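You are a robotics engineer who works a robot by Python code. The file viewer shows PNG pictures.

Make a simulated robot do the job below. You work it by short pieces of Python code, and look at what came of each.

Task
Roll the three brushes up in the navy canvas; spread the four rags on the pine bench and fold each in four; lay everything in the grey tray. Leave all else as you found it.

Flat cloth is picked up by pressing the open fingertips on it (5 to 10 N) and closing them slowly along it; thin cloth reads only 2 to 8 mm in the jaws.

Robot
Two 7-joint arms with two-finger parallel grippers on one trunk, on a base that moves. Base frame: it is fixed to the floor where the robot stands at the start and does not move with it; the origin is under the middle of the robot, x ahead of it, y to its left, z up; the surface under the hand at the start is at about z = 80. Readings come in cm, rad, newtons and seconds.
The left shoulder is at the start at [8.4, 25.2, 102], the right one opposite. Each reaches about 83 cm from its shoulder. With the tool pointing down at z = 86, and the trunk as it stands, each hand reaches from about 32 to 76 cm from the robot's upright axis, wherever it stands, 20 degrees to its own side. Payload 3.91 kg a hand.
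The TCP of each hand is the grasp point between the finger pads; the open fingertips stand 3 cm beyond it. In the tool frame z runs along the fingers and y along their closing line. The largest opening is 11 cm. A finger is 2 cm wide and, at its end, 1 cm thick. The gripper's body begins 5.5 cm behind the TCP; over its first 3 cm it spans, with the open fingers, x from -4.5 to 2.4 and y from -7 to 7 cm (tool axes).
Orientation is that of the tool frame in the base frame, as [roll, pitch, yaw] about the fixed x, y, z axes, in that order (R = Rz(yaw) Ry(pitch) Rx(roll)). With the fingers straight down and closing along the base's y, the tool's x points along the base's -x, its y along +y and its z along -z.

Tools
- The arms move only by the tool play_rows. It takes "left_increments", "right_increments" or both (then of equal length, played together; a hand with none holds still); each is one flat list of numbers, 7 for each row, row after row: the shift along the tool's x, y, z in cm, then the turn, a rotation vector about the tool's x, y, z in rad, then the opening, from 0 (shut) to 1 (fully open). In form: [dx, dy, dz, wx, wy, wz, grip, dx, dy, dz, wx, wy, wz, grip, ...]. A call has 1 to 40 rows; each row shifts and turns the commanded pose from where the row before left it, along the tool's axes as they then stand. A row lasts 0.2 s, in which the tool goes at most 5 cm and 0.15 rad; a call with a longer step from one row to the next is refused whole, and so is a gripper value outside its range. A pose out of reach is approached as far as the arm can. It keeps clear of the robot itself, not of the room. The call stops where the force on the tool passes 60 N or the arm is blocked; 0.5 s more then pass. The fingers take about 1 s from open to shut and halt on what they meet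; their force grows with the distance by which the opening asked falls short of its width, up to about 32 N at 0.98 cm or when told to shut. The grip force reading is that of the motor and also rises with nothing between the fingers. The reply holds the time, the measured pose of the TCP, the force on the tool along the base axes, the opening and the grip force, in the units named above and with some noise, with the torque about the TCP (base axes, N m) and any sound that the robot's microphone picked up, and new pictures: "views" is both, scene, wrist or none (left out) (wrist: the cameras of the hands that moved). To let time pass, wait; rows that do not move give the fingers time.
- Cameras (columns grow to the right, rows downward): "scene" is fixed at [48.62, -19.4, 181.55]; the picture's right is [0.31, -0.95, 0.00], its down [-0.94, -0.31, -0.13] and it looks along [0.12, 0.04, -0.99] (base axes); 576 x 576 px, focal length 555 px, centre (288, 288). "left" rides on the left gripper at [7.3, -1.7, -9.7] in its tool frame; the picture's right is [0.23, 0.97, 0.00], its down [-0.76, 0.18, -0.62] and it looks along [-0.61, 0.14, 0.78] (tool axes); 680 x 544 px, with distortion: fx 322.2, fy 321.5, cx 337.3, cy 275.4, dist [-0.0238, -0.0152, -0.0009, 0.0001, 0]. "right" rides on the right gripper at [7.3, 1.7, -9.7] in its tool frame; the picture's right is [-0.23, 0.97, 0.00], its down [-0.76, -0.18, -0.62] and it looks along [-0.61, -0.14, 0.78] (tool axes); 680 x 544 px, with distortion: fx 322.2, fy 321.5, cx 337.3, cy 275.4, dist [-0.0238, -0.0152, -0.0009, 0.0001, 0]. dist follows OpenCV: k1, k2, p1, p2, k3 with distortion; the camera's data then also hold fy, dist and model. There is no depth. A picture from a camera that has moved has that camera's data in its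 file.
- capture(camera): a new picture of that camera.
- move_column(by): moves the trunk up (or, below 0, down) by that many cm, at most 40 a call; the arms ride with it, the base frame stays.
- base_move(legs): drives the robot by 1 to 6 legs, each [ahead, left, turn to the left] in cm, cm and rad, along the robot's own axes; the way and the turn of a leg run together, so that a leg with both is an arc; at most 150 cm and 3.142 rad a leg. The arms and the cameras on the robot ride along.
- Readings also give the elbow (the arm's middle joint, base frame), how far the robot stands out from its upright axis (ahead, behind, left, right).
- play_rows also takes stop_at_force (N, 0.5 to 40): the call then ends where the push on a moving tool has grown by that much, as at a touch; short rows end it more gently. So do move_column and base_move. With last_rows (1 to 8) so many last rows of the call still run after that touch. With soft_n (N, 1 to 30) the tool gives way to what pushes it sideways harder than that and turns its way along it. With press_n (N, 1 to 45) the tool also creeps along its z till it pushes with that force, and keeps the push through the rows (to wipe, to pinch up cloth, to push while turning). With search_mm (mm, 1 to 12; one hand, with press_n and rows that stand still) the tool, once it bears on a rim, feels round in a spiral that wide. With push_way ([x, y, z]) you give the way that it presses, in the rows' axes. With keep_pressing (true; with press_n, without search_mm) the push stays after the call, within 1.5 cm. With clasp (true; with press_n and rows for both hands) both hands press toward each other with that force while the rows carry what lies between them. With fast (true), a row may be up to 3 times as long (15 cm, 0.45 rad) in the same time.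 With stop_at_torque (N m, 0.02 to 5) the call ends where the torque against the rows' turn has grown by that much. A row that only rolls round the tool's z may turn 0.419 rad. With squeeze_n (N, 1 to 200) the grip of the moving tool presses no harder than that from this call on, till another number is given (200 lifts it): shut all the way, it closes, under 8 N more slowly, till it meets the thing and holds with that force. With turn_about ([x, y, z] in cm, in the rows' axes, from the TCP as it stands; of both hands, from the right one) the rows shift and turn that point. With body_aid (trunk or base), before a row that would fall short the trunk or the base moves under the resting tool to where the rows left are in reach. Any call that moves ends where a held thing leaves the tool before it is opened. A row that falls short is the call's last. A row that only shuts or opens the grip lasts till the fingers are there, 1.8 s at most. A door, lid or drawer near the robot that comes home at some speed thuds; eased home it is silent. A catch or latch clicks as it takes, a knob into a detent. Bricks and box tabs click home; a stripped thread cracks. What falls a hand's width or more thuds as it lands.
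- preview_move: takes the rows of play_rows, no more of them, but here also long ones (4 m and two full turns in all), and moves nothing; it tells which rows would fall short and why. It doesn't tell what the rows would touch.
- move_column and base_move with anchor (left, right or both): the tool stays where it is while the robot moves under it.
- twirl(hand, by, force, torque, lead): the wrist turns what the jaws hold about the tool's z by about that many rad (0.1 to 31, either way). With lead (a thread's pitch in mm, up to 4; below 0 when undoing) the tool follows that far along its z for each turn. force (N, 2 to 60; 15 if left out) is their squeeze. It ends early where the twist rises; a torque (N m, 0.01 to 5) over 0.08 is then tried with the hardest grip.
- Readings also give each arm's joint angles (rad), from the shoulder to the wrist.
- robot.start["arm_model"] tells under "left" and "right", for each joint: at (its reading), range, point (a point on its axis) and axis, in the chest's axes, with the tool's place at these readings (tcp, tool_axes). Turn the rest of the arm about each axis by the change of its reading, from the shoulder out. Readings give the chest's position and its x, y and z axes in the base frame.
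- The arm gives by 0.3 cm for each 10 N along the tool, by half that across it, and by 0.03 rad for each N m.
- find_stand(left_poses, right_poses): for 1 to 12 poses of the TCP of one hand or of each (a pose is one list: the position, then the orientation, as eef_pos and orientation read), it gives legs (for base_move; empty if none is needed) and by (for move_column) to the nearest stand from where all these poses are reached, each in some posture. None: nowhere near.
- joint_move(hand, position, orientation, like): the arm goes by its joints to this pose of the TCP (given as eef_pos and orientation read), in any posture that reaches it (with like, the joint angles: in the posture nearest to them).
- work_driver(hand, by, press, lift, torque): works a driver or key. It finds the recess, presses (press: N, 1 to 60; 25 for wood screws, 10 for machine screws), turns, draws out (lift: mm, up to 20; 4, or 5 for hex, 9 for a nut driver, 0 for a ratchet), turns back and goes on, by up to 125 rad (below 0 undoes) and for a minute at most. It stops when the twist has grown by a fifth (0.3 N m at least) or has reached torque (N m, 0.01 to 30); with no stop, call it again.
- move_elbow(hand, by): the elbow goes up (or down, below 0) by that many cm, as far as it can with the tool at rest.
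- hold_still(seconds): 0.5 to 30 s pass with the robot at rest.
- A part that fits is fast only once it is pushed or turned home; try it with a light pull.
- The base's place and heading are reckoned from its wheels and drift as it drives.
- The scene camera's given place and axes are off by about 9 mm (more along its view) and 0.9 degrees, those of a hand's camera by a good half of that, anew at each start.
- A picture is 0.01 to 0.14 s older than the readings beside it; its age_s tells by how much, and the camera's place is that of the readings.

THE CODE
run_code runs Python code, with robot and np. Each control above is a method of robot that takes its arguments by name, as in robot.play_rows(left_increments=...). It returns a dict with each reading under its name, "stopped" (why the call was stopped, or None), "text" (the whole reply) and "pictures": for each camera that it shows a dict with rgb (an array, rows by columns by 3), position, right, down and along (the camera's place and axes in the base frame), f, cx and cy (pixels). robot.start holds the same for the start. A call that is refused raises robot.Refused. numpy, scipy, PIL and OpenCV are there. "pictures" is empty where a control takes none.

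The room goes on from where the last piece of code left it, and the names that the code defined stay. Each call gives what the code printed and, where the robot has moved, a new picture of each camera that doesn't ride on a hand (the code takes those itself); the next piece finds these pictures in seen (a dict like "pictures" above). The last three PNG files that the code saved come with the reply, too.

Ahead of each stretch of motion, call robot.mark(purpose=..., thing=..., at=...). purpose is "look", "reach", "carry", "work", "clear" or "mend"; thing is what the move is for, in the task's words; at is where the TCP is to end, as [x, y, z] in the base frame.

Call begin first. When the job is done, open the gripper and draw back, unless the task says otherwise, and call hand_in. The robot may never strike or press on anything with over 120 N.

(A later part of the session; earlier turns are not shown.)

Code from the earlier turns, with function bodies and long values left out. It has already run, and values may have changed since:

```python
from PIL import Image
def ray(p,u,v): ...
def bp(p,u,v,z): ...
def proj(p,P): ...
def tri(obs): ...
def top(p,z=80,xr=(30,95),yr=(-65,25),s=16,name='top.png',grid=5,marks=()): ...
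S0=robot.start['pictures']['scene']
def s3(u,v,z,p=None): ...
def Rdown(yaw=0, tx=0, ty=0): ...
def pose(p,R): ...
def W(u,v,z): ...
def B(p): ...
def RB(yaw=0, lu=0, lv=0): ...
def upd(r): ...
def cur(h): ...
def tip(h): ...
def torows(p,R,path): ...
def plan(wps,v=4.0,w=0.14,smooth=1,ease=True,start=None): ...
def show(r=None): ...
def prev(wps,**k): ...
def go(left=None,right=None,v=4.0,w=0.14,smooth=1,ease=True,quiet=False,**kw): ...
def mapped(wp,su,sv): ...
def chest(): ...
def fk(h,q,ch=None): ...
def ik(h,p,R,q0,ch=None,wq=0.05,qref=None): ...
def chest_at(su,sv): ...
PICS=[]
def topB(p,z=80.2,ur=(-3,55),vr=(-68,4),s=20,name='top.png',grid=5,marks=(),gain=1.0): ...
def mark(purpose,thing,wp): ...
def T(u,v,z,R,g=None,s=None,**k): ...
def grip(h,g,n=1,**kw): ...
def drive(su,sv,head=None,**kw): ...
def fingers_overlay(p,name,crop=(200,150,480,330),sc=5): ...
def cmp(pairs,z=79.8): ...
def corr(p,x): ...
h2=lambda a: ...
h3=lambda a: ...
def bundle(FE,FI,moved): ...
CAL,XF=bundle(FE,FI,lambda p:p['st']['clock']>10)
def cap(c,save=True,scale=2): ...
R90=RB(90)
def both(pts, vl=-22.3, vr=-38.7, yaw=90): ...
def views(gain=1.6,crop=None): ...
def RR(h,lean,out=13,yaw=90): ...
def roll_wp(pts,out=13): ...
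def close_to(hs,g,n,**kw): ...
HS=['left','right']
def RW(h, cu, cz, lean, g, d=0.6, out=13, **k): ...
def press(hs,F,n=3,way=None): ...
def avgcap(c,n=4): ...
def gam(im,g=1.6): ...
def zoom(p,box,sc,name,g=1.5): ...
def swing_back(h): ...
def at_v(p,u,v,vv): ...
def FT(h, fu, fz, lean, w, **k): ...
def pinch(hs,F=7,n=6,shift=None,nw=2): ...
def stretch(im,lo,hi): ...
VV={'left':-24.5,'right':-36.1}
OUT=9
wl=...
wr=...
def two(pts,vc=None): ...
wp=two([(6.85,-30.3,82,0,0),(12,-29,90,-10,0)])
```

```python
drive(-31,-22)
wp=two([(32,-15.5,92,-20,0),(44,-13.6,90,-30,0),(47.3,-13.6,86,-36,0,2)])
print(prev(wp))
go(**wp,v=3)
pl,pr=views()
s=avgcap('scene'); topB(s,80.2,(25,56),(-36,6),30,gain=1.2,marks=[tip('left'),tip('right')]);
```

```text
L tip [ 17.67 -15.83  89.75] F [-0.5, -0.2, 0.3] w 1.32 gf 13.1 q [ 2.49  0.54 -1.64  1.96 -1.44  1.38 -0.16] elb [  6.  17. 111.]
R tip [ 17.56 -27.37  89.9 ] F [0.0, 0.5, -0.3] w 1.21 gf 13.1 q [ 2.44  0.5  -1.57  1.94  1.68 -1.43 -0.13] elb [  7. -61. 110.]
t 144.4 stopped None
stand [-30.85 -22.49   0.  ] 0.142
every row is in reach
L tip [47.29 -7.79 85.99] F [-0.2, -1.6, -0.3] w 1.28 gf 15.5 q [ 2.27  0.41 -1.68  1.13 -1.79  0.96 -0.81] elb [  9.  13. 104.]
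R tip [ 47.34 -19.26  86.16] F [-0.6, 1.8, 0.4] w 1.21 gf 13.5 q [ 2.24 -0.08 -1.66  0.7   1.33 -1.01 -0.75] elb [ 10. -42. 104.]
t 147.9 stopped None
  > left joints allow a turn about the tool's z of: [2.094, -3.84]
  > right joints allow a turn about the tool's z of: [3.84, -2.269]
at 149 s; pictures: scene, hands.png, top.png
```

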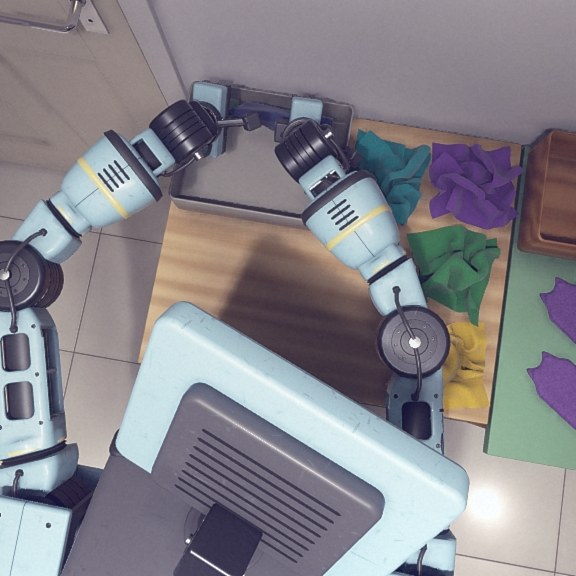

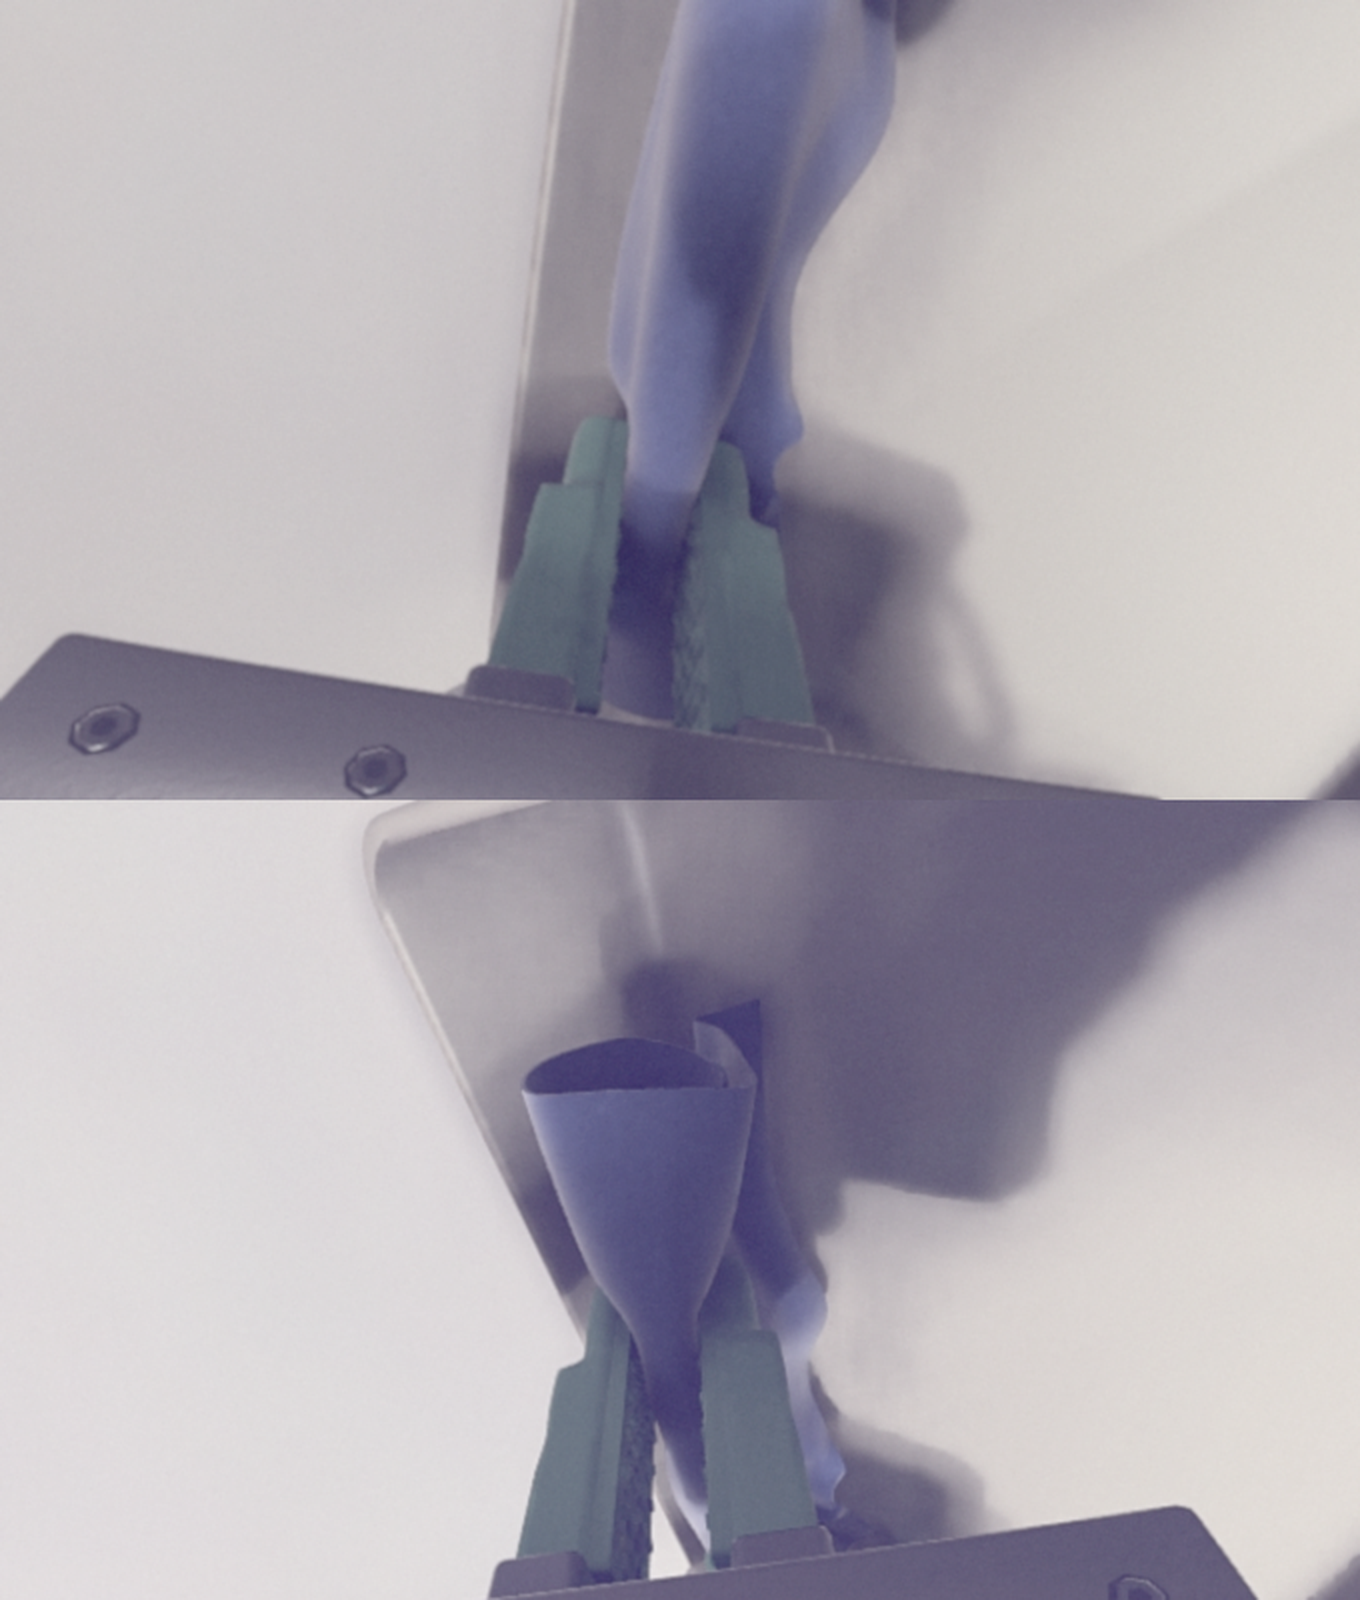

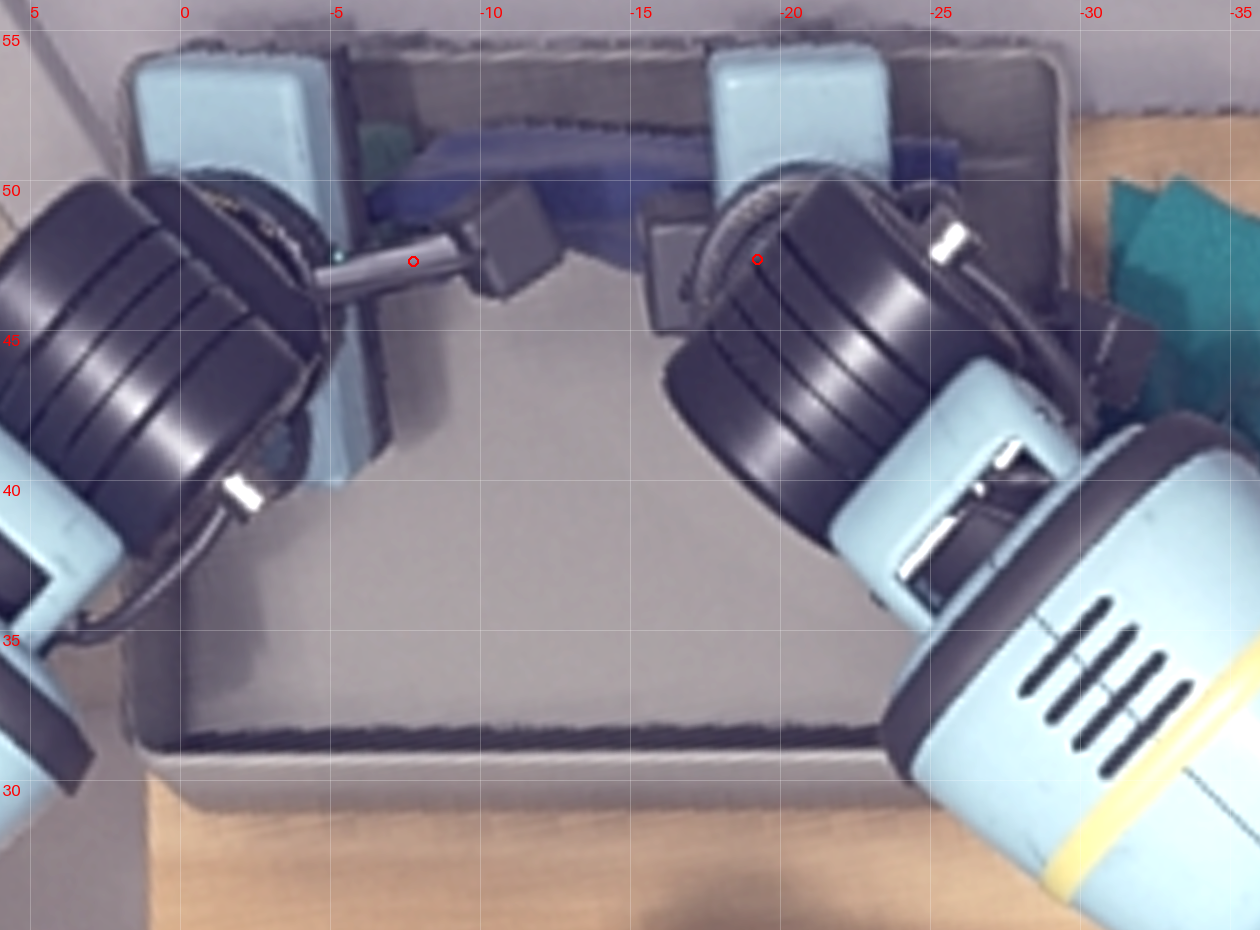

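```python
wp=two([(48.0,-13.6,84.2,-35,0),(46.3,-13.6,82.2,-27,0),(44.9,-13.6,80.9,-14,0),(44.7,-13.6,80.55,-10,0)])
print(prev(wp))
go(**wp,v=0.8,w=0.08)
pl,pr=views()
s=avgcap('scene'); topB(s,80.2,(25,56),(-36,6),30,gain=1.2,marks=[tip('left'),tip('right')]);
```

```text
right hand would fall short: row 4, 5, 6 (row 4: the arm is stretched; short by 0.8 cm and 0.105 rad; no clear posture reaches the last pose from here; it does with the base 10.0 cm ahead and 0.0 to the left; with body_aid the robot looks for a place from which the rows are in reach)
L tip [45.88 -7.89 81.78] F [0.6, -2.7, 0.3] w 1.27 gf 15.6 q [ 2.2   0.31 -1.63  0.89 -1.6   1.13 -1.  ] elb [ 10.  10. 102.]
R tip [ 46.16 -19.43  82.3 ] F [-0.7, 2.6, 0.0] w 1.2 gf 13.6 q [ 2.18 -0.23 -1.56  0.35  1.45 -1.11 -1.  ] elb [  9. -37. 102.]
t 151.5 stopped None
  > right hand out of reach, approached as far as the arm can: row 8 (row 8: the arm is stretched; short by 0.4 cm and 0.052 rad)
  > left joints allow a turn about the tool's z of: [1.92, -4.014]
  > right joints allow a turn about the tool's z of: [4.014, -1.92]
at 152 s; pictures: scene, hands.png, top.png
```

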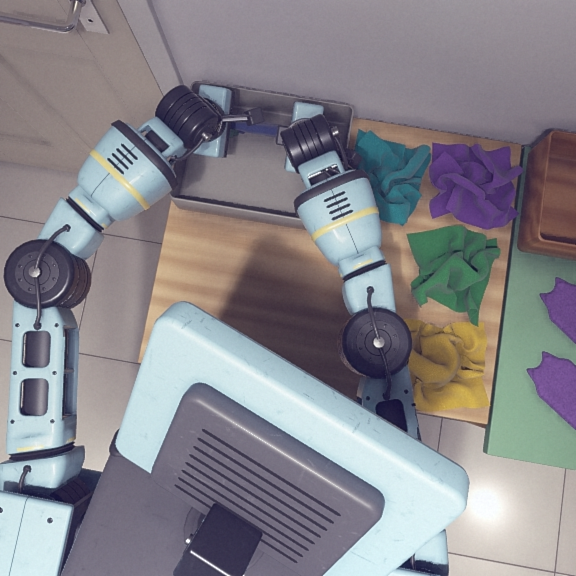

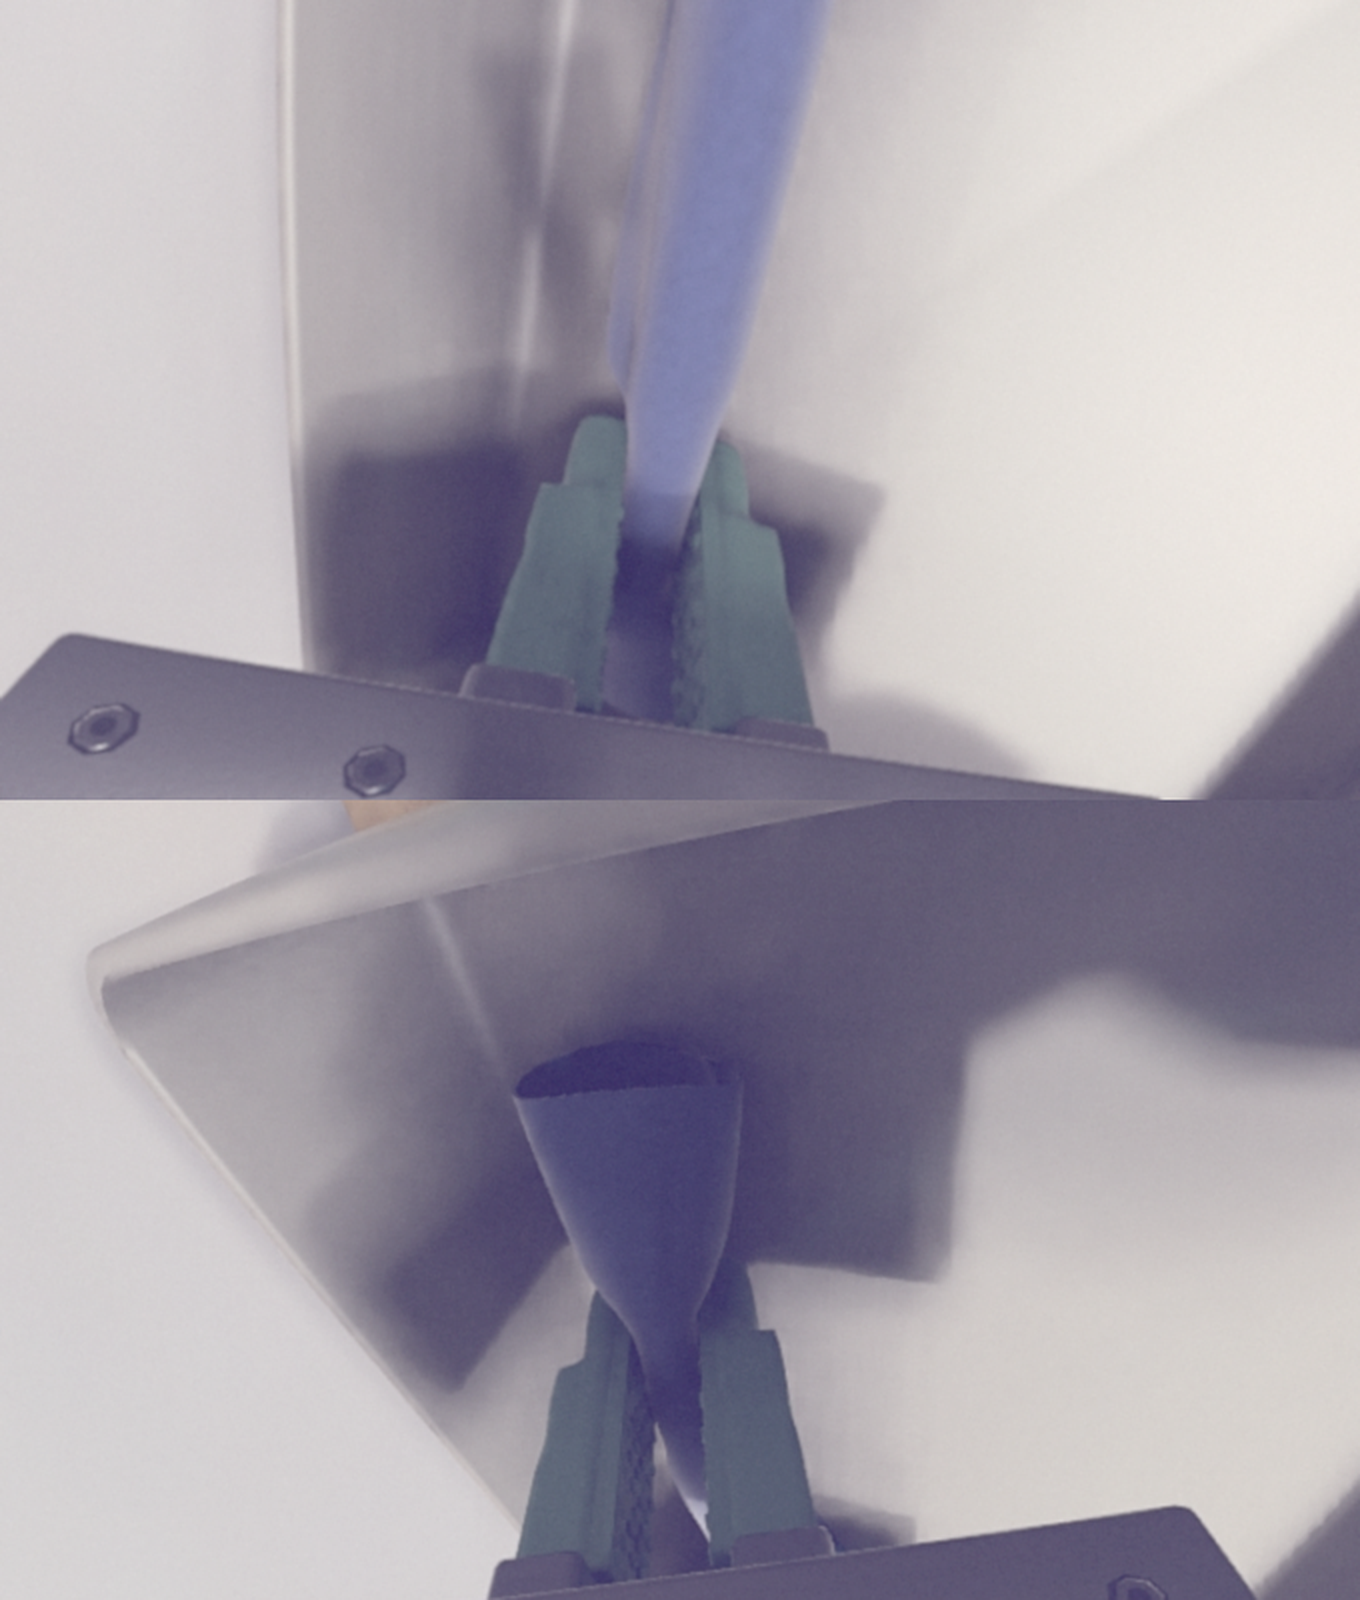

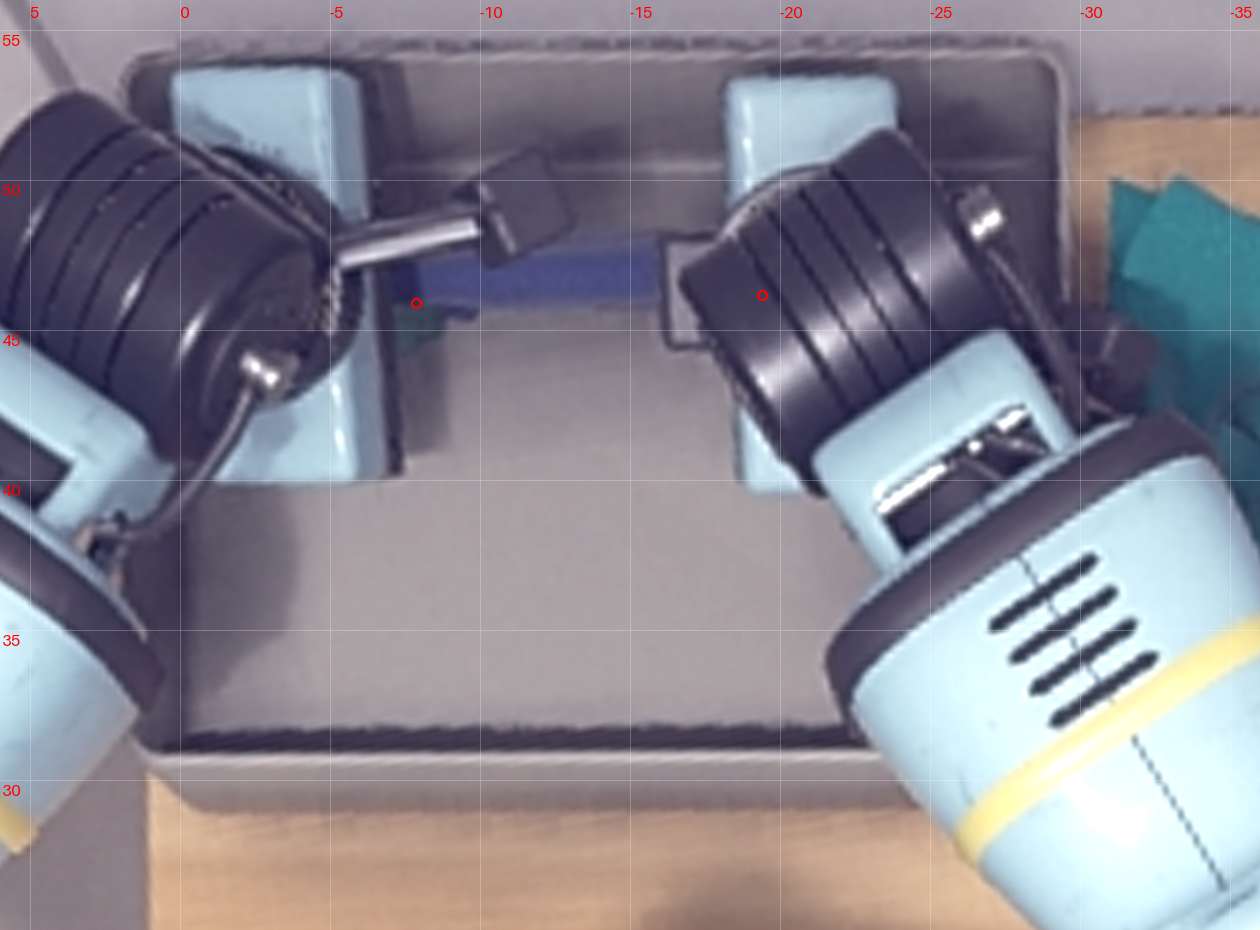

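```python
def safe(wp,**k):
    t=prev(wp)
    if 'every row' not in t: print('PREVIEW:',t); raise SystemExit('not in reach')
    return go(**wp,**k)
wp=two([(44.5,-13.6,80.95,-24,0)])
safe(wp,v=0.5,w=0.08)
pl,pr=views()
s=avgcap('scene'); topB(s,80.2,(25,56),(-36,6),30,gain=1.2,marks=[tip('left'),tip('right')]);
```

```text
L tip [44.43 -7.83 80.93] F [-0.2, -2.7, 0.2] w 1.27 gf 14.5 q [ 2.22  0.37 -1.69  1.04 -1.62  1.08 -0.9 ] elb [ 10.  12. 103.]
R tip [ 44.49 -19.42  81.17] F [-0.3, 2.6, 0.5] w 1.2 gf 13.4 q [ 2.16 -0.13 -1.58  0.58  1.42 -1.13 -0.87] elb [ 10. -40. 101.]
t 153.2 stopped None
  > left joints allow a turn about the tool's z of: [2.094, -3.84]
  > right joints allow a turn about the tool's z of: [3.84, -2.094]
at 154 s; pictures: scene, hands.png, top.png
```

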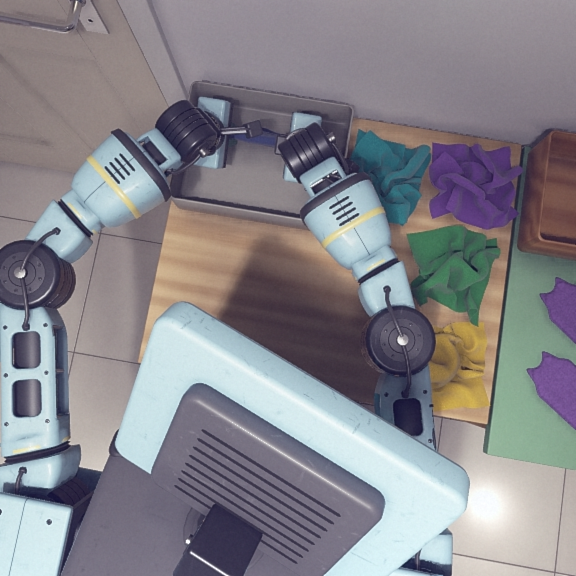

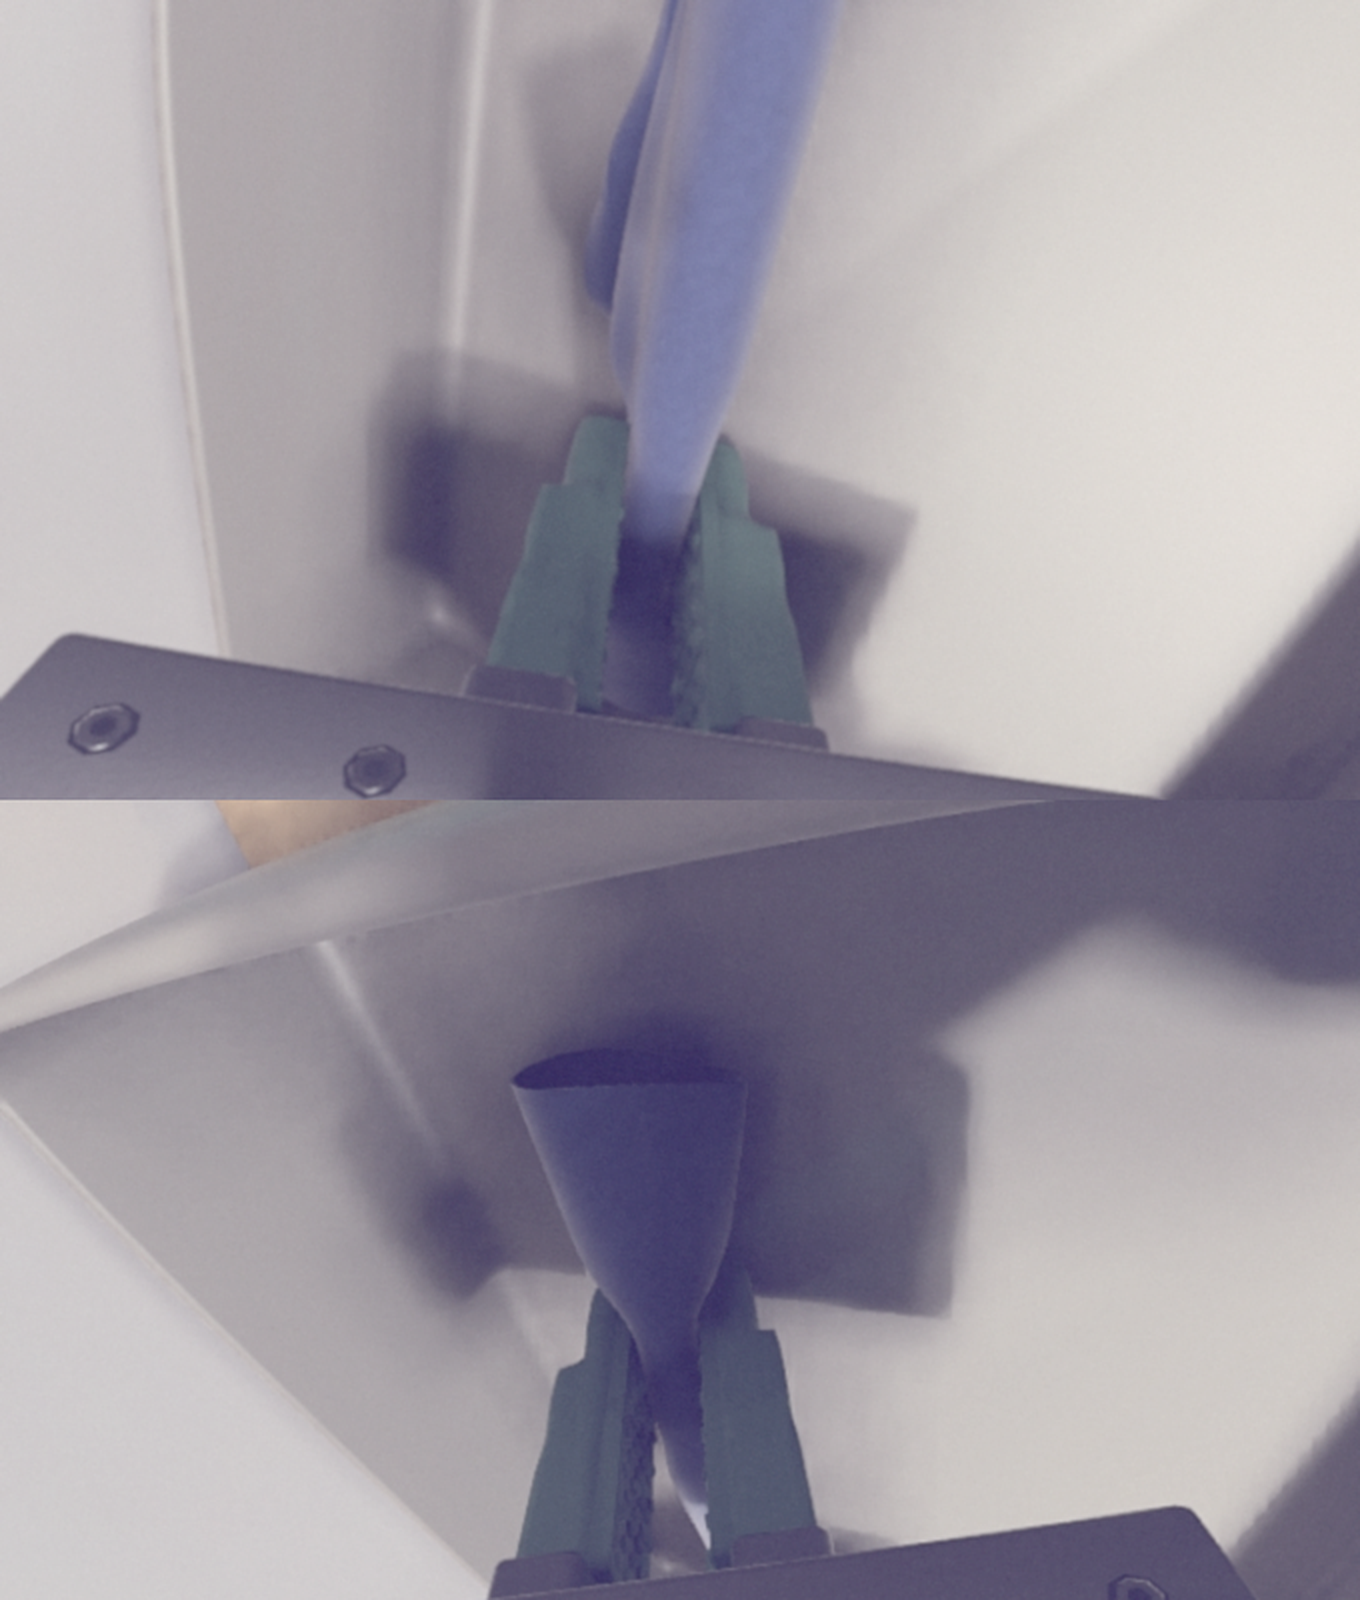

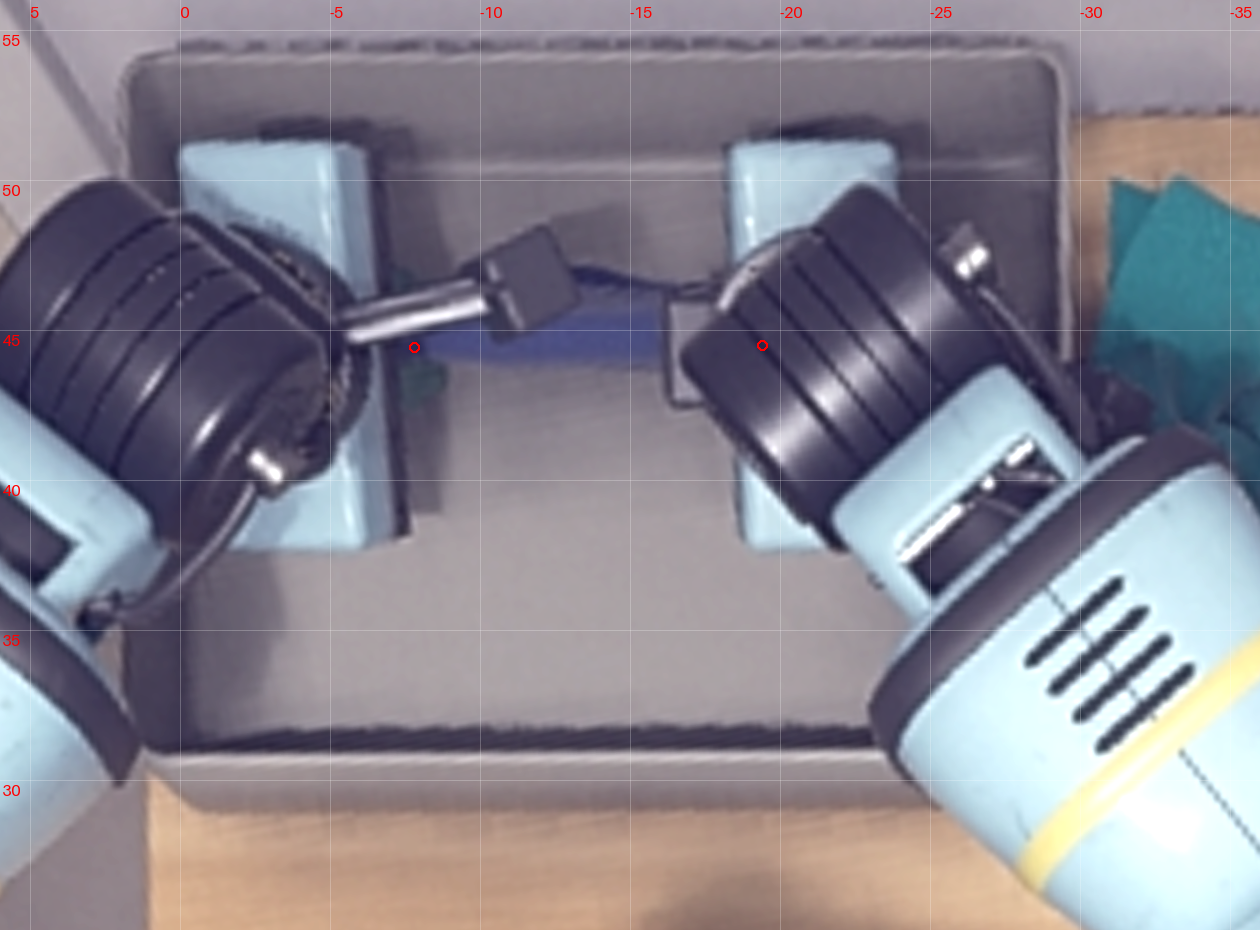

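```python
mark('clear','canvas roll',T(38,-22,92,RR('right',-24,OUT)))
go(right=[T(45.25,-19.4,81.55,RR('right',-24,OUT),3.0/11,n=2)],smooth=0,squeeze_n=200,quiet=True)
safe({'right':[T(43.2,-20.2,86.5,RR('right',-24,OUT),3.0/11,s=1.5),T(38,-24,92,RR('right',-22,OUT),0.3)]},v=3)
safe({'left':[T(44.7,-7.83,80.6,RR('left',-12,OUT),0)]},v=0.5,w=0.08,smooth=0,quiet=True)
go(left=[T(46.25,-7.83,80.95,RR('left',-12,OUT),4.6/11,n=3)],smooth=0,squeeze_n=200,quiet=True)
safe({'left':[T(46.0,-7.6,86.5,RR('left',-16,OUT),4.4/11,s=1.5)]},v=3)
pl,pr=views()
s=avgcap('scene'); topB(s,80.2,(25,56),(-36,6),30,gain=1.2,marks=[tip('left'),tip('right')]);
```

```text
L tip [44.47 -7.77 80.96] F [-0.5, -0.1, -0.1] w 1.25 gf 14.2 q [ 2.22  0.37 -1.69  1.04 -1.62  1.08 -0.9 ] elb [ 10.  12. 103.]
R tip [ 37.99 -23.99  91.96] F [0.0, 0.1, 0.0] w 3.3 gf 0.2 q [ 2.37  0.2  -1.57  1.16  1.5  -1.33 -0.61] elb [ 10. -51. 108.]
t 157.2 stopped None
  > right joints allow a turn about the tool's z of: [3.665, -2.269]
L tip [45.99 -7.67 86.48] F [-0.8, 0.1, -0.1] w 4.33 gf 0.0 q [ 2.27  0.17 -1.59  0.58 -1.48  1.33 -1.18] elb [ 11.   5. 105.]
R tip [ 37.96 -24.    91.97] F [-0.2, -0.2, 0.3] w 3.3 gf 0.0 q [ 2.38  0.2  -1.59  1.16  1.52 -1.32 -0.61] elb [ 10. -51. 108.]
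t 161.0 stopped None
  > left joints allow a turn about the tool's z of: [1.745, -4.189]
at 161 s; pictures: scene, hands.png, top.png
```

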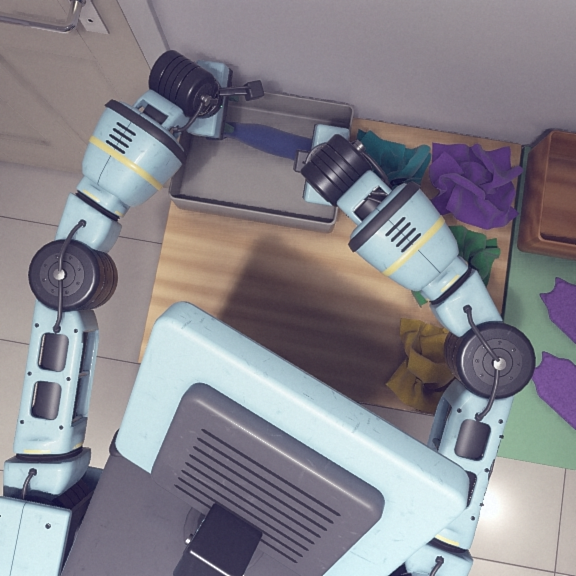

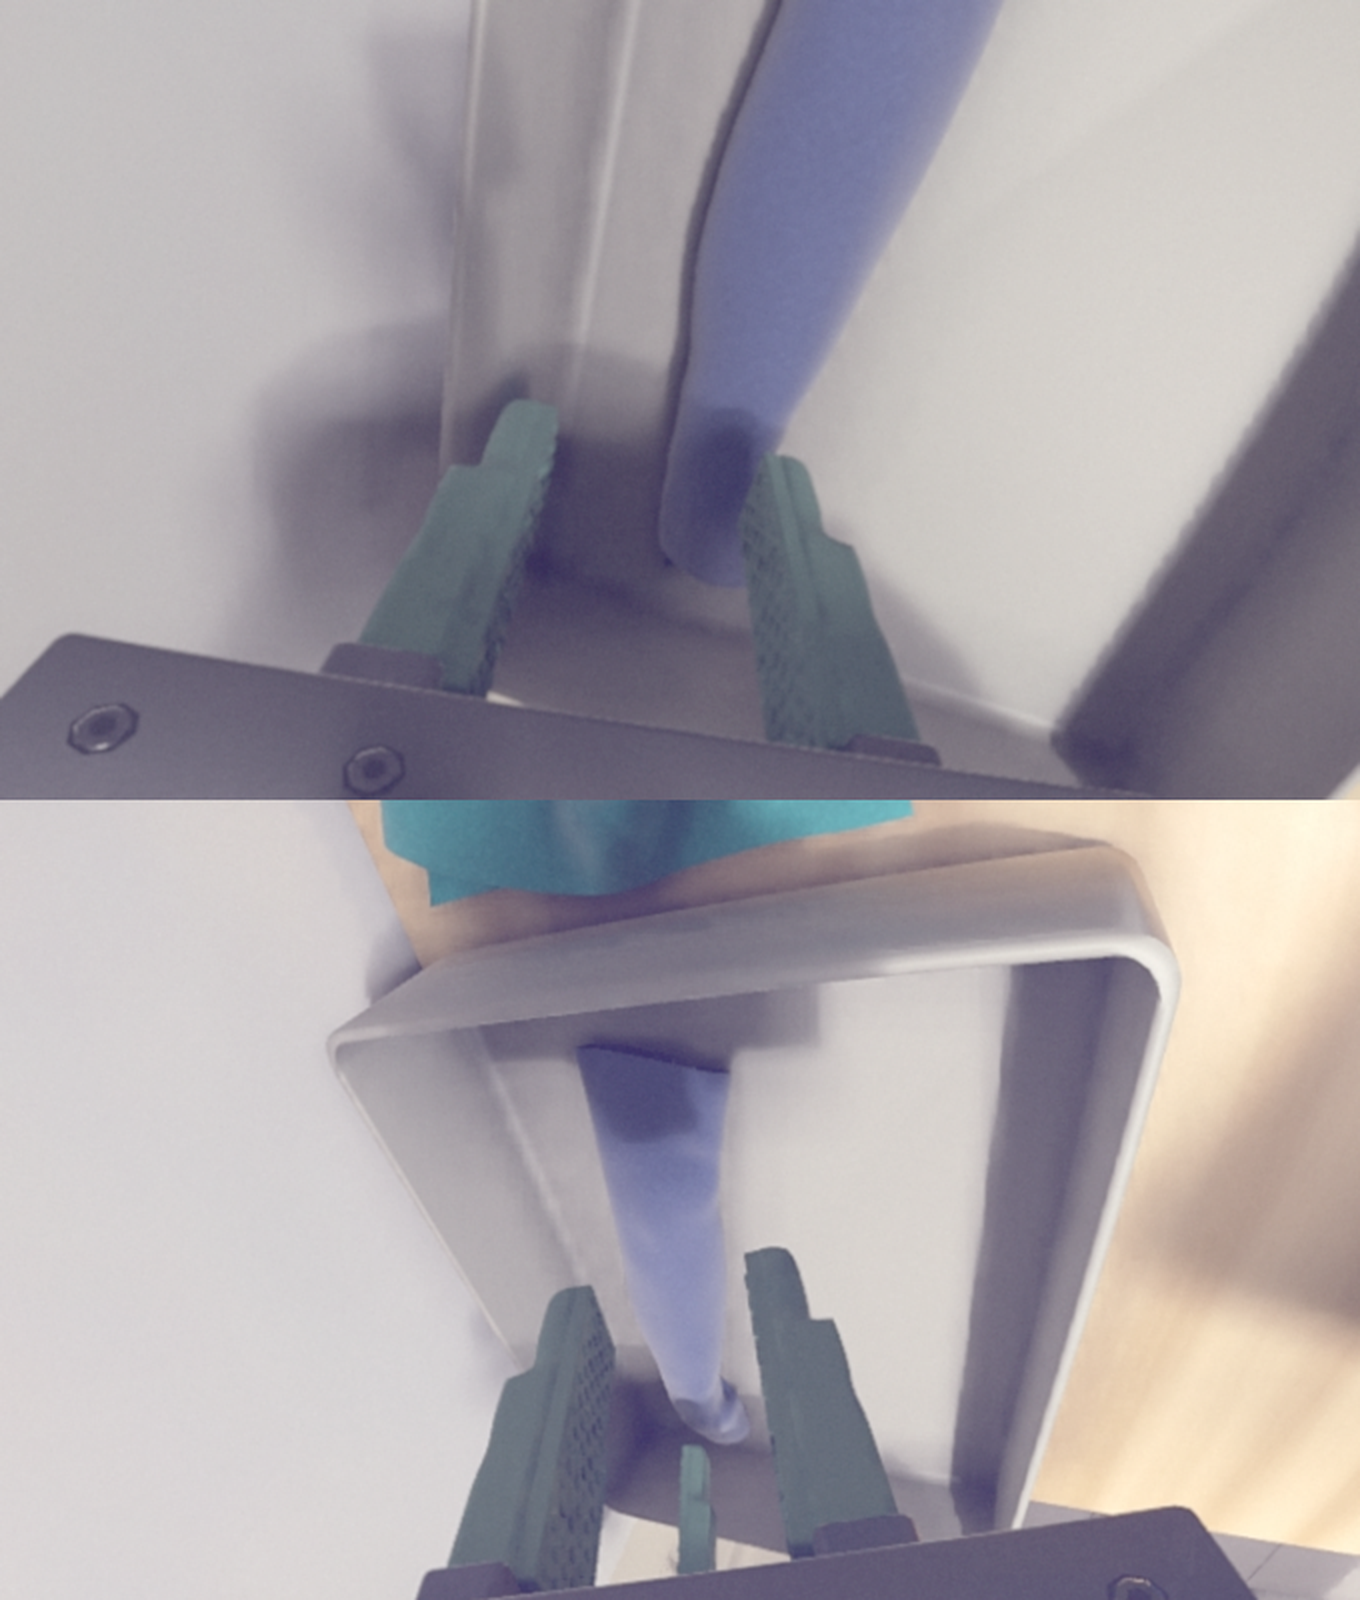

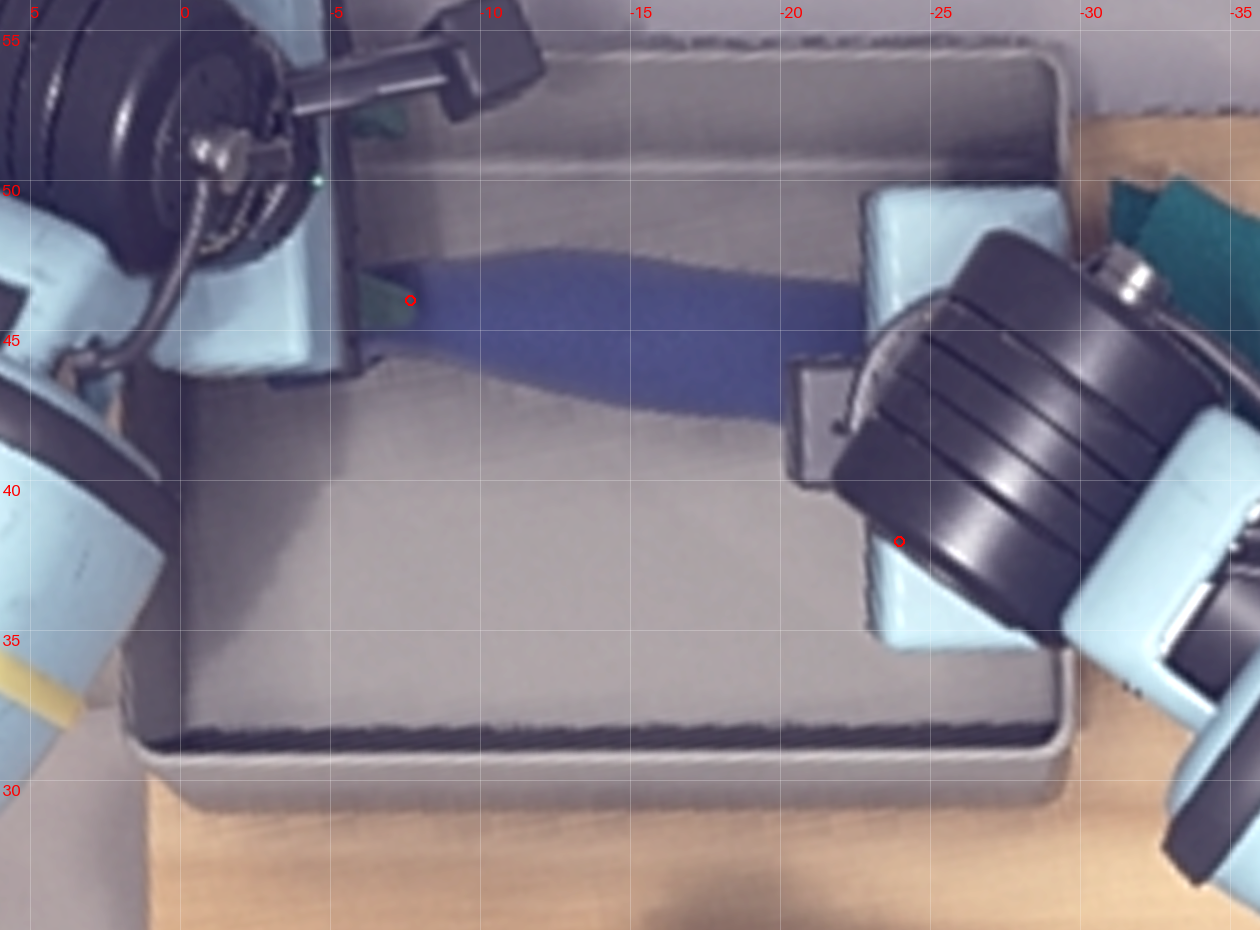

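```python
sc=[p for p in PICS if p['cam']=='scene' and 117<p['st']['clock']<118]
print(len(sc))
SA=corr(sc[0],CAL['scene']); SA['rgb']=np.mean([p['rgb'] for p in sc]+[S0['rgb']],0).astype('uint8')
topB(SA,80.2,(15,54),(-66,-27),36,name='z1.png',gain=1.25)
rs=[p for p in PICS if p['cam']=='right']
print([(i,p['st']['clock']) for i,p in enumerate(rs)])
p=[p for p in rs if abs(p['st']['clock']-131.7)<0.2][0]
Image.fromarray(gam(p['rgb'],1.4)).crop((100,0,520,410)).resize((1470,1435),Image.LANCZOS).save('z2.png')
p=[p for p in rs if abs(p['st']['clock']-40.6)<0.2][0]
Image.fromarray(gam(p['rgb'],1.4)).crop((0,0,400,340)).resize((1400,1190),Image.LANCZOS).save('z3.png')
```

```text
4
[(0, 11.0), (1, 40.6), (2, 47.2), (3, 50.5), (4, 53.5), (5, 56.2), (6, 68.1), (7, 72.1), (8, 74.6), (9, 79.7), (10, 81.8), (11, 83.8), (12, 87.0), (13, 92.1), (14, 95.2), (15, 95.2), (16, 95.2), (17, 95.2), (18, 95.2), (19, 98.8), (20, 101.3), (21, 104.6), (22, 106.8), (23, 109.7), (24, 112.8), (25, 117.2), (26, 117.2), (27, 117.2), (28, 117.2), (29, 117.2), (30, 117.2), (31, 117.2), (32, 117.2), (33, 117.2), (34, 129.0), (35, 131.7), (36, 134.9), (37, 138.6), (38, 140.6), (39, 147.9), (40, 151.5), (41, 153.2), (42, 161.0)]
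at 161 s; pictures: z1.png, z2.png, z3.png
```

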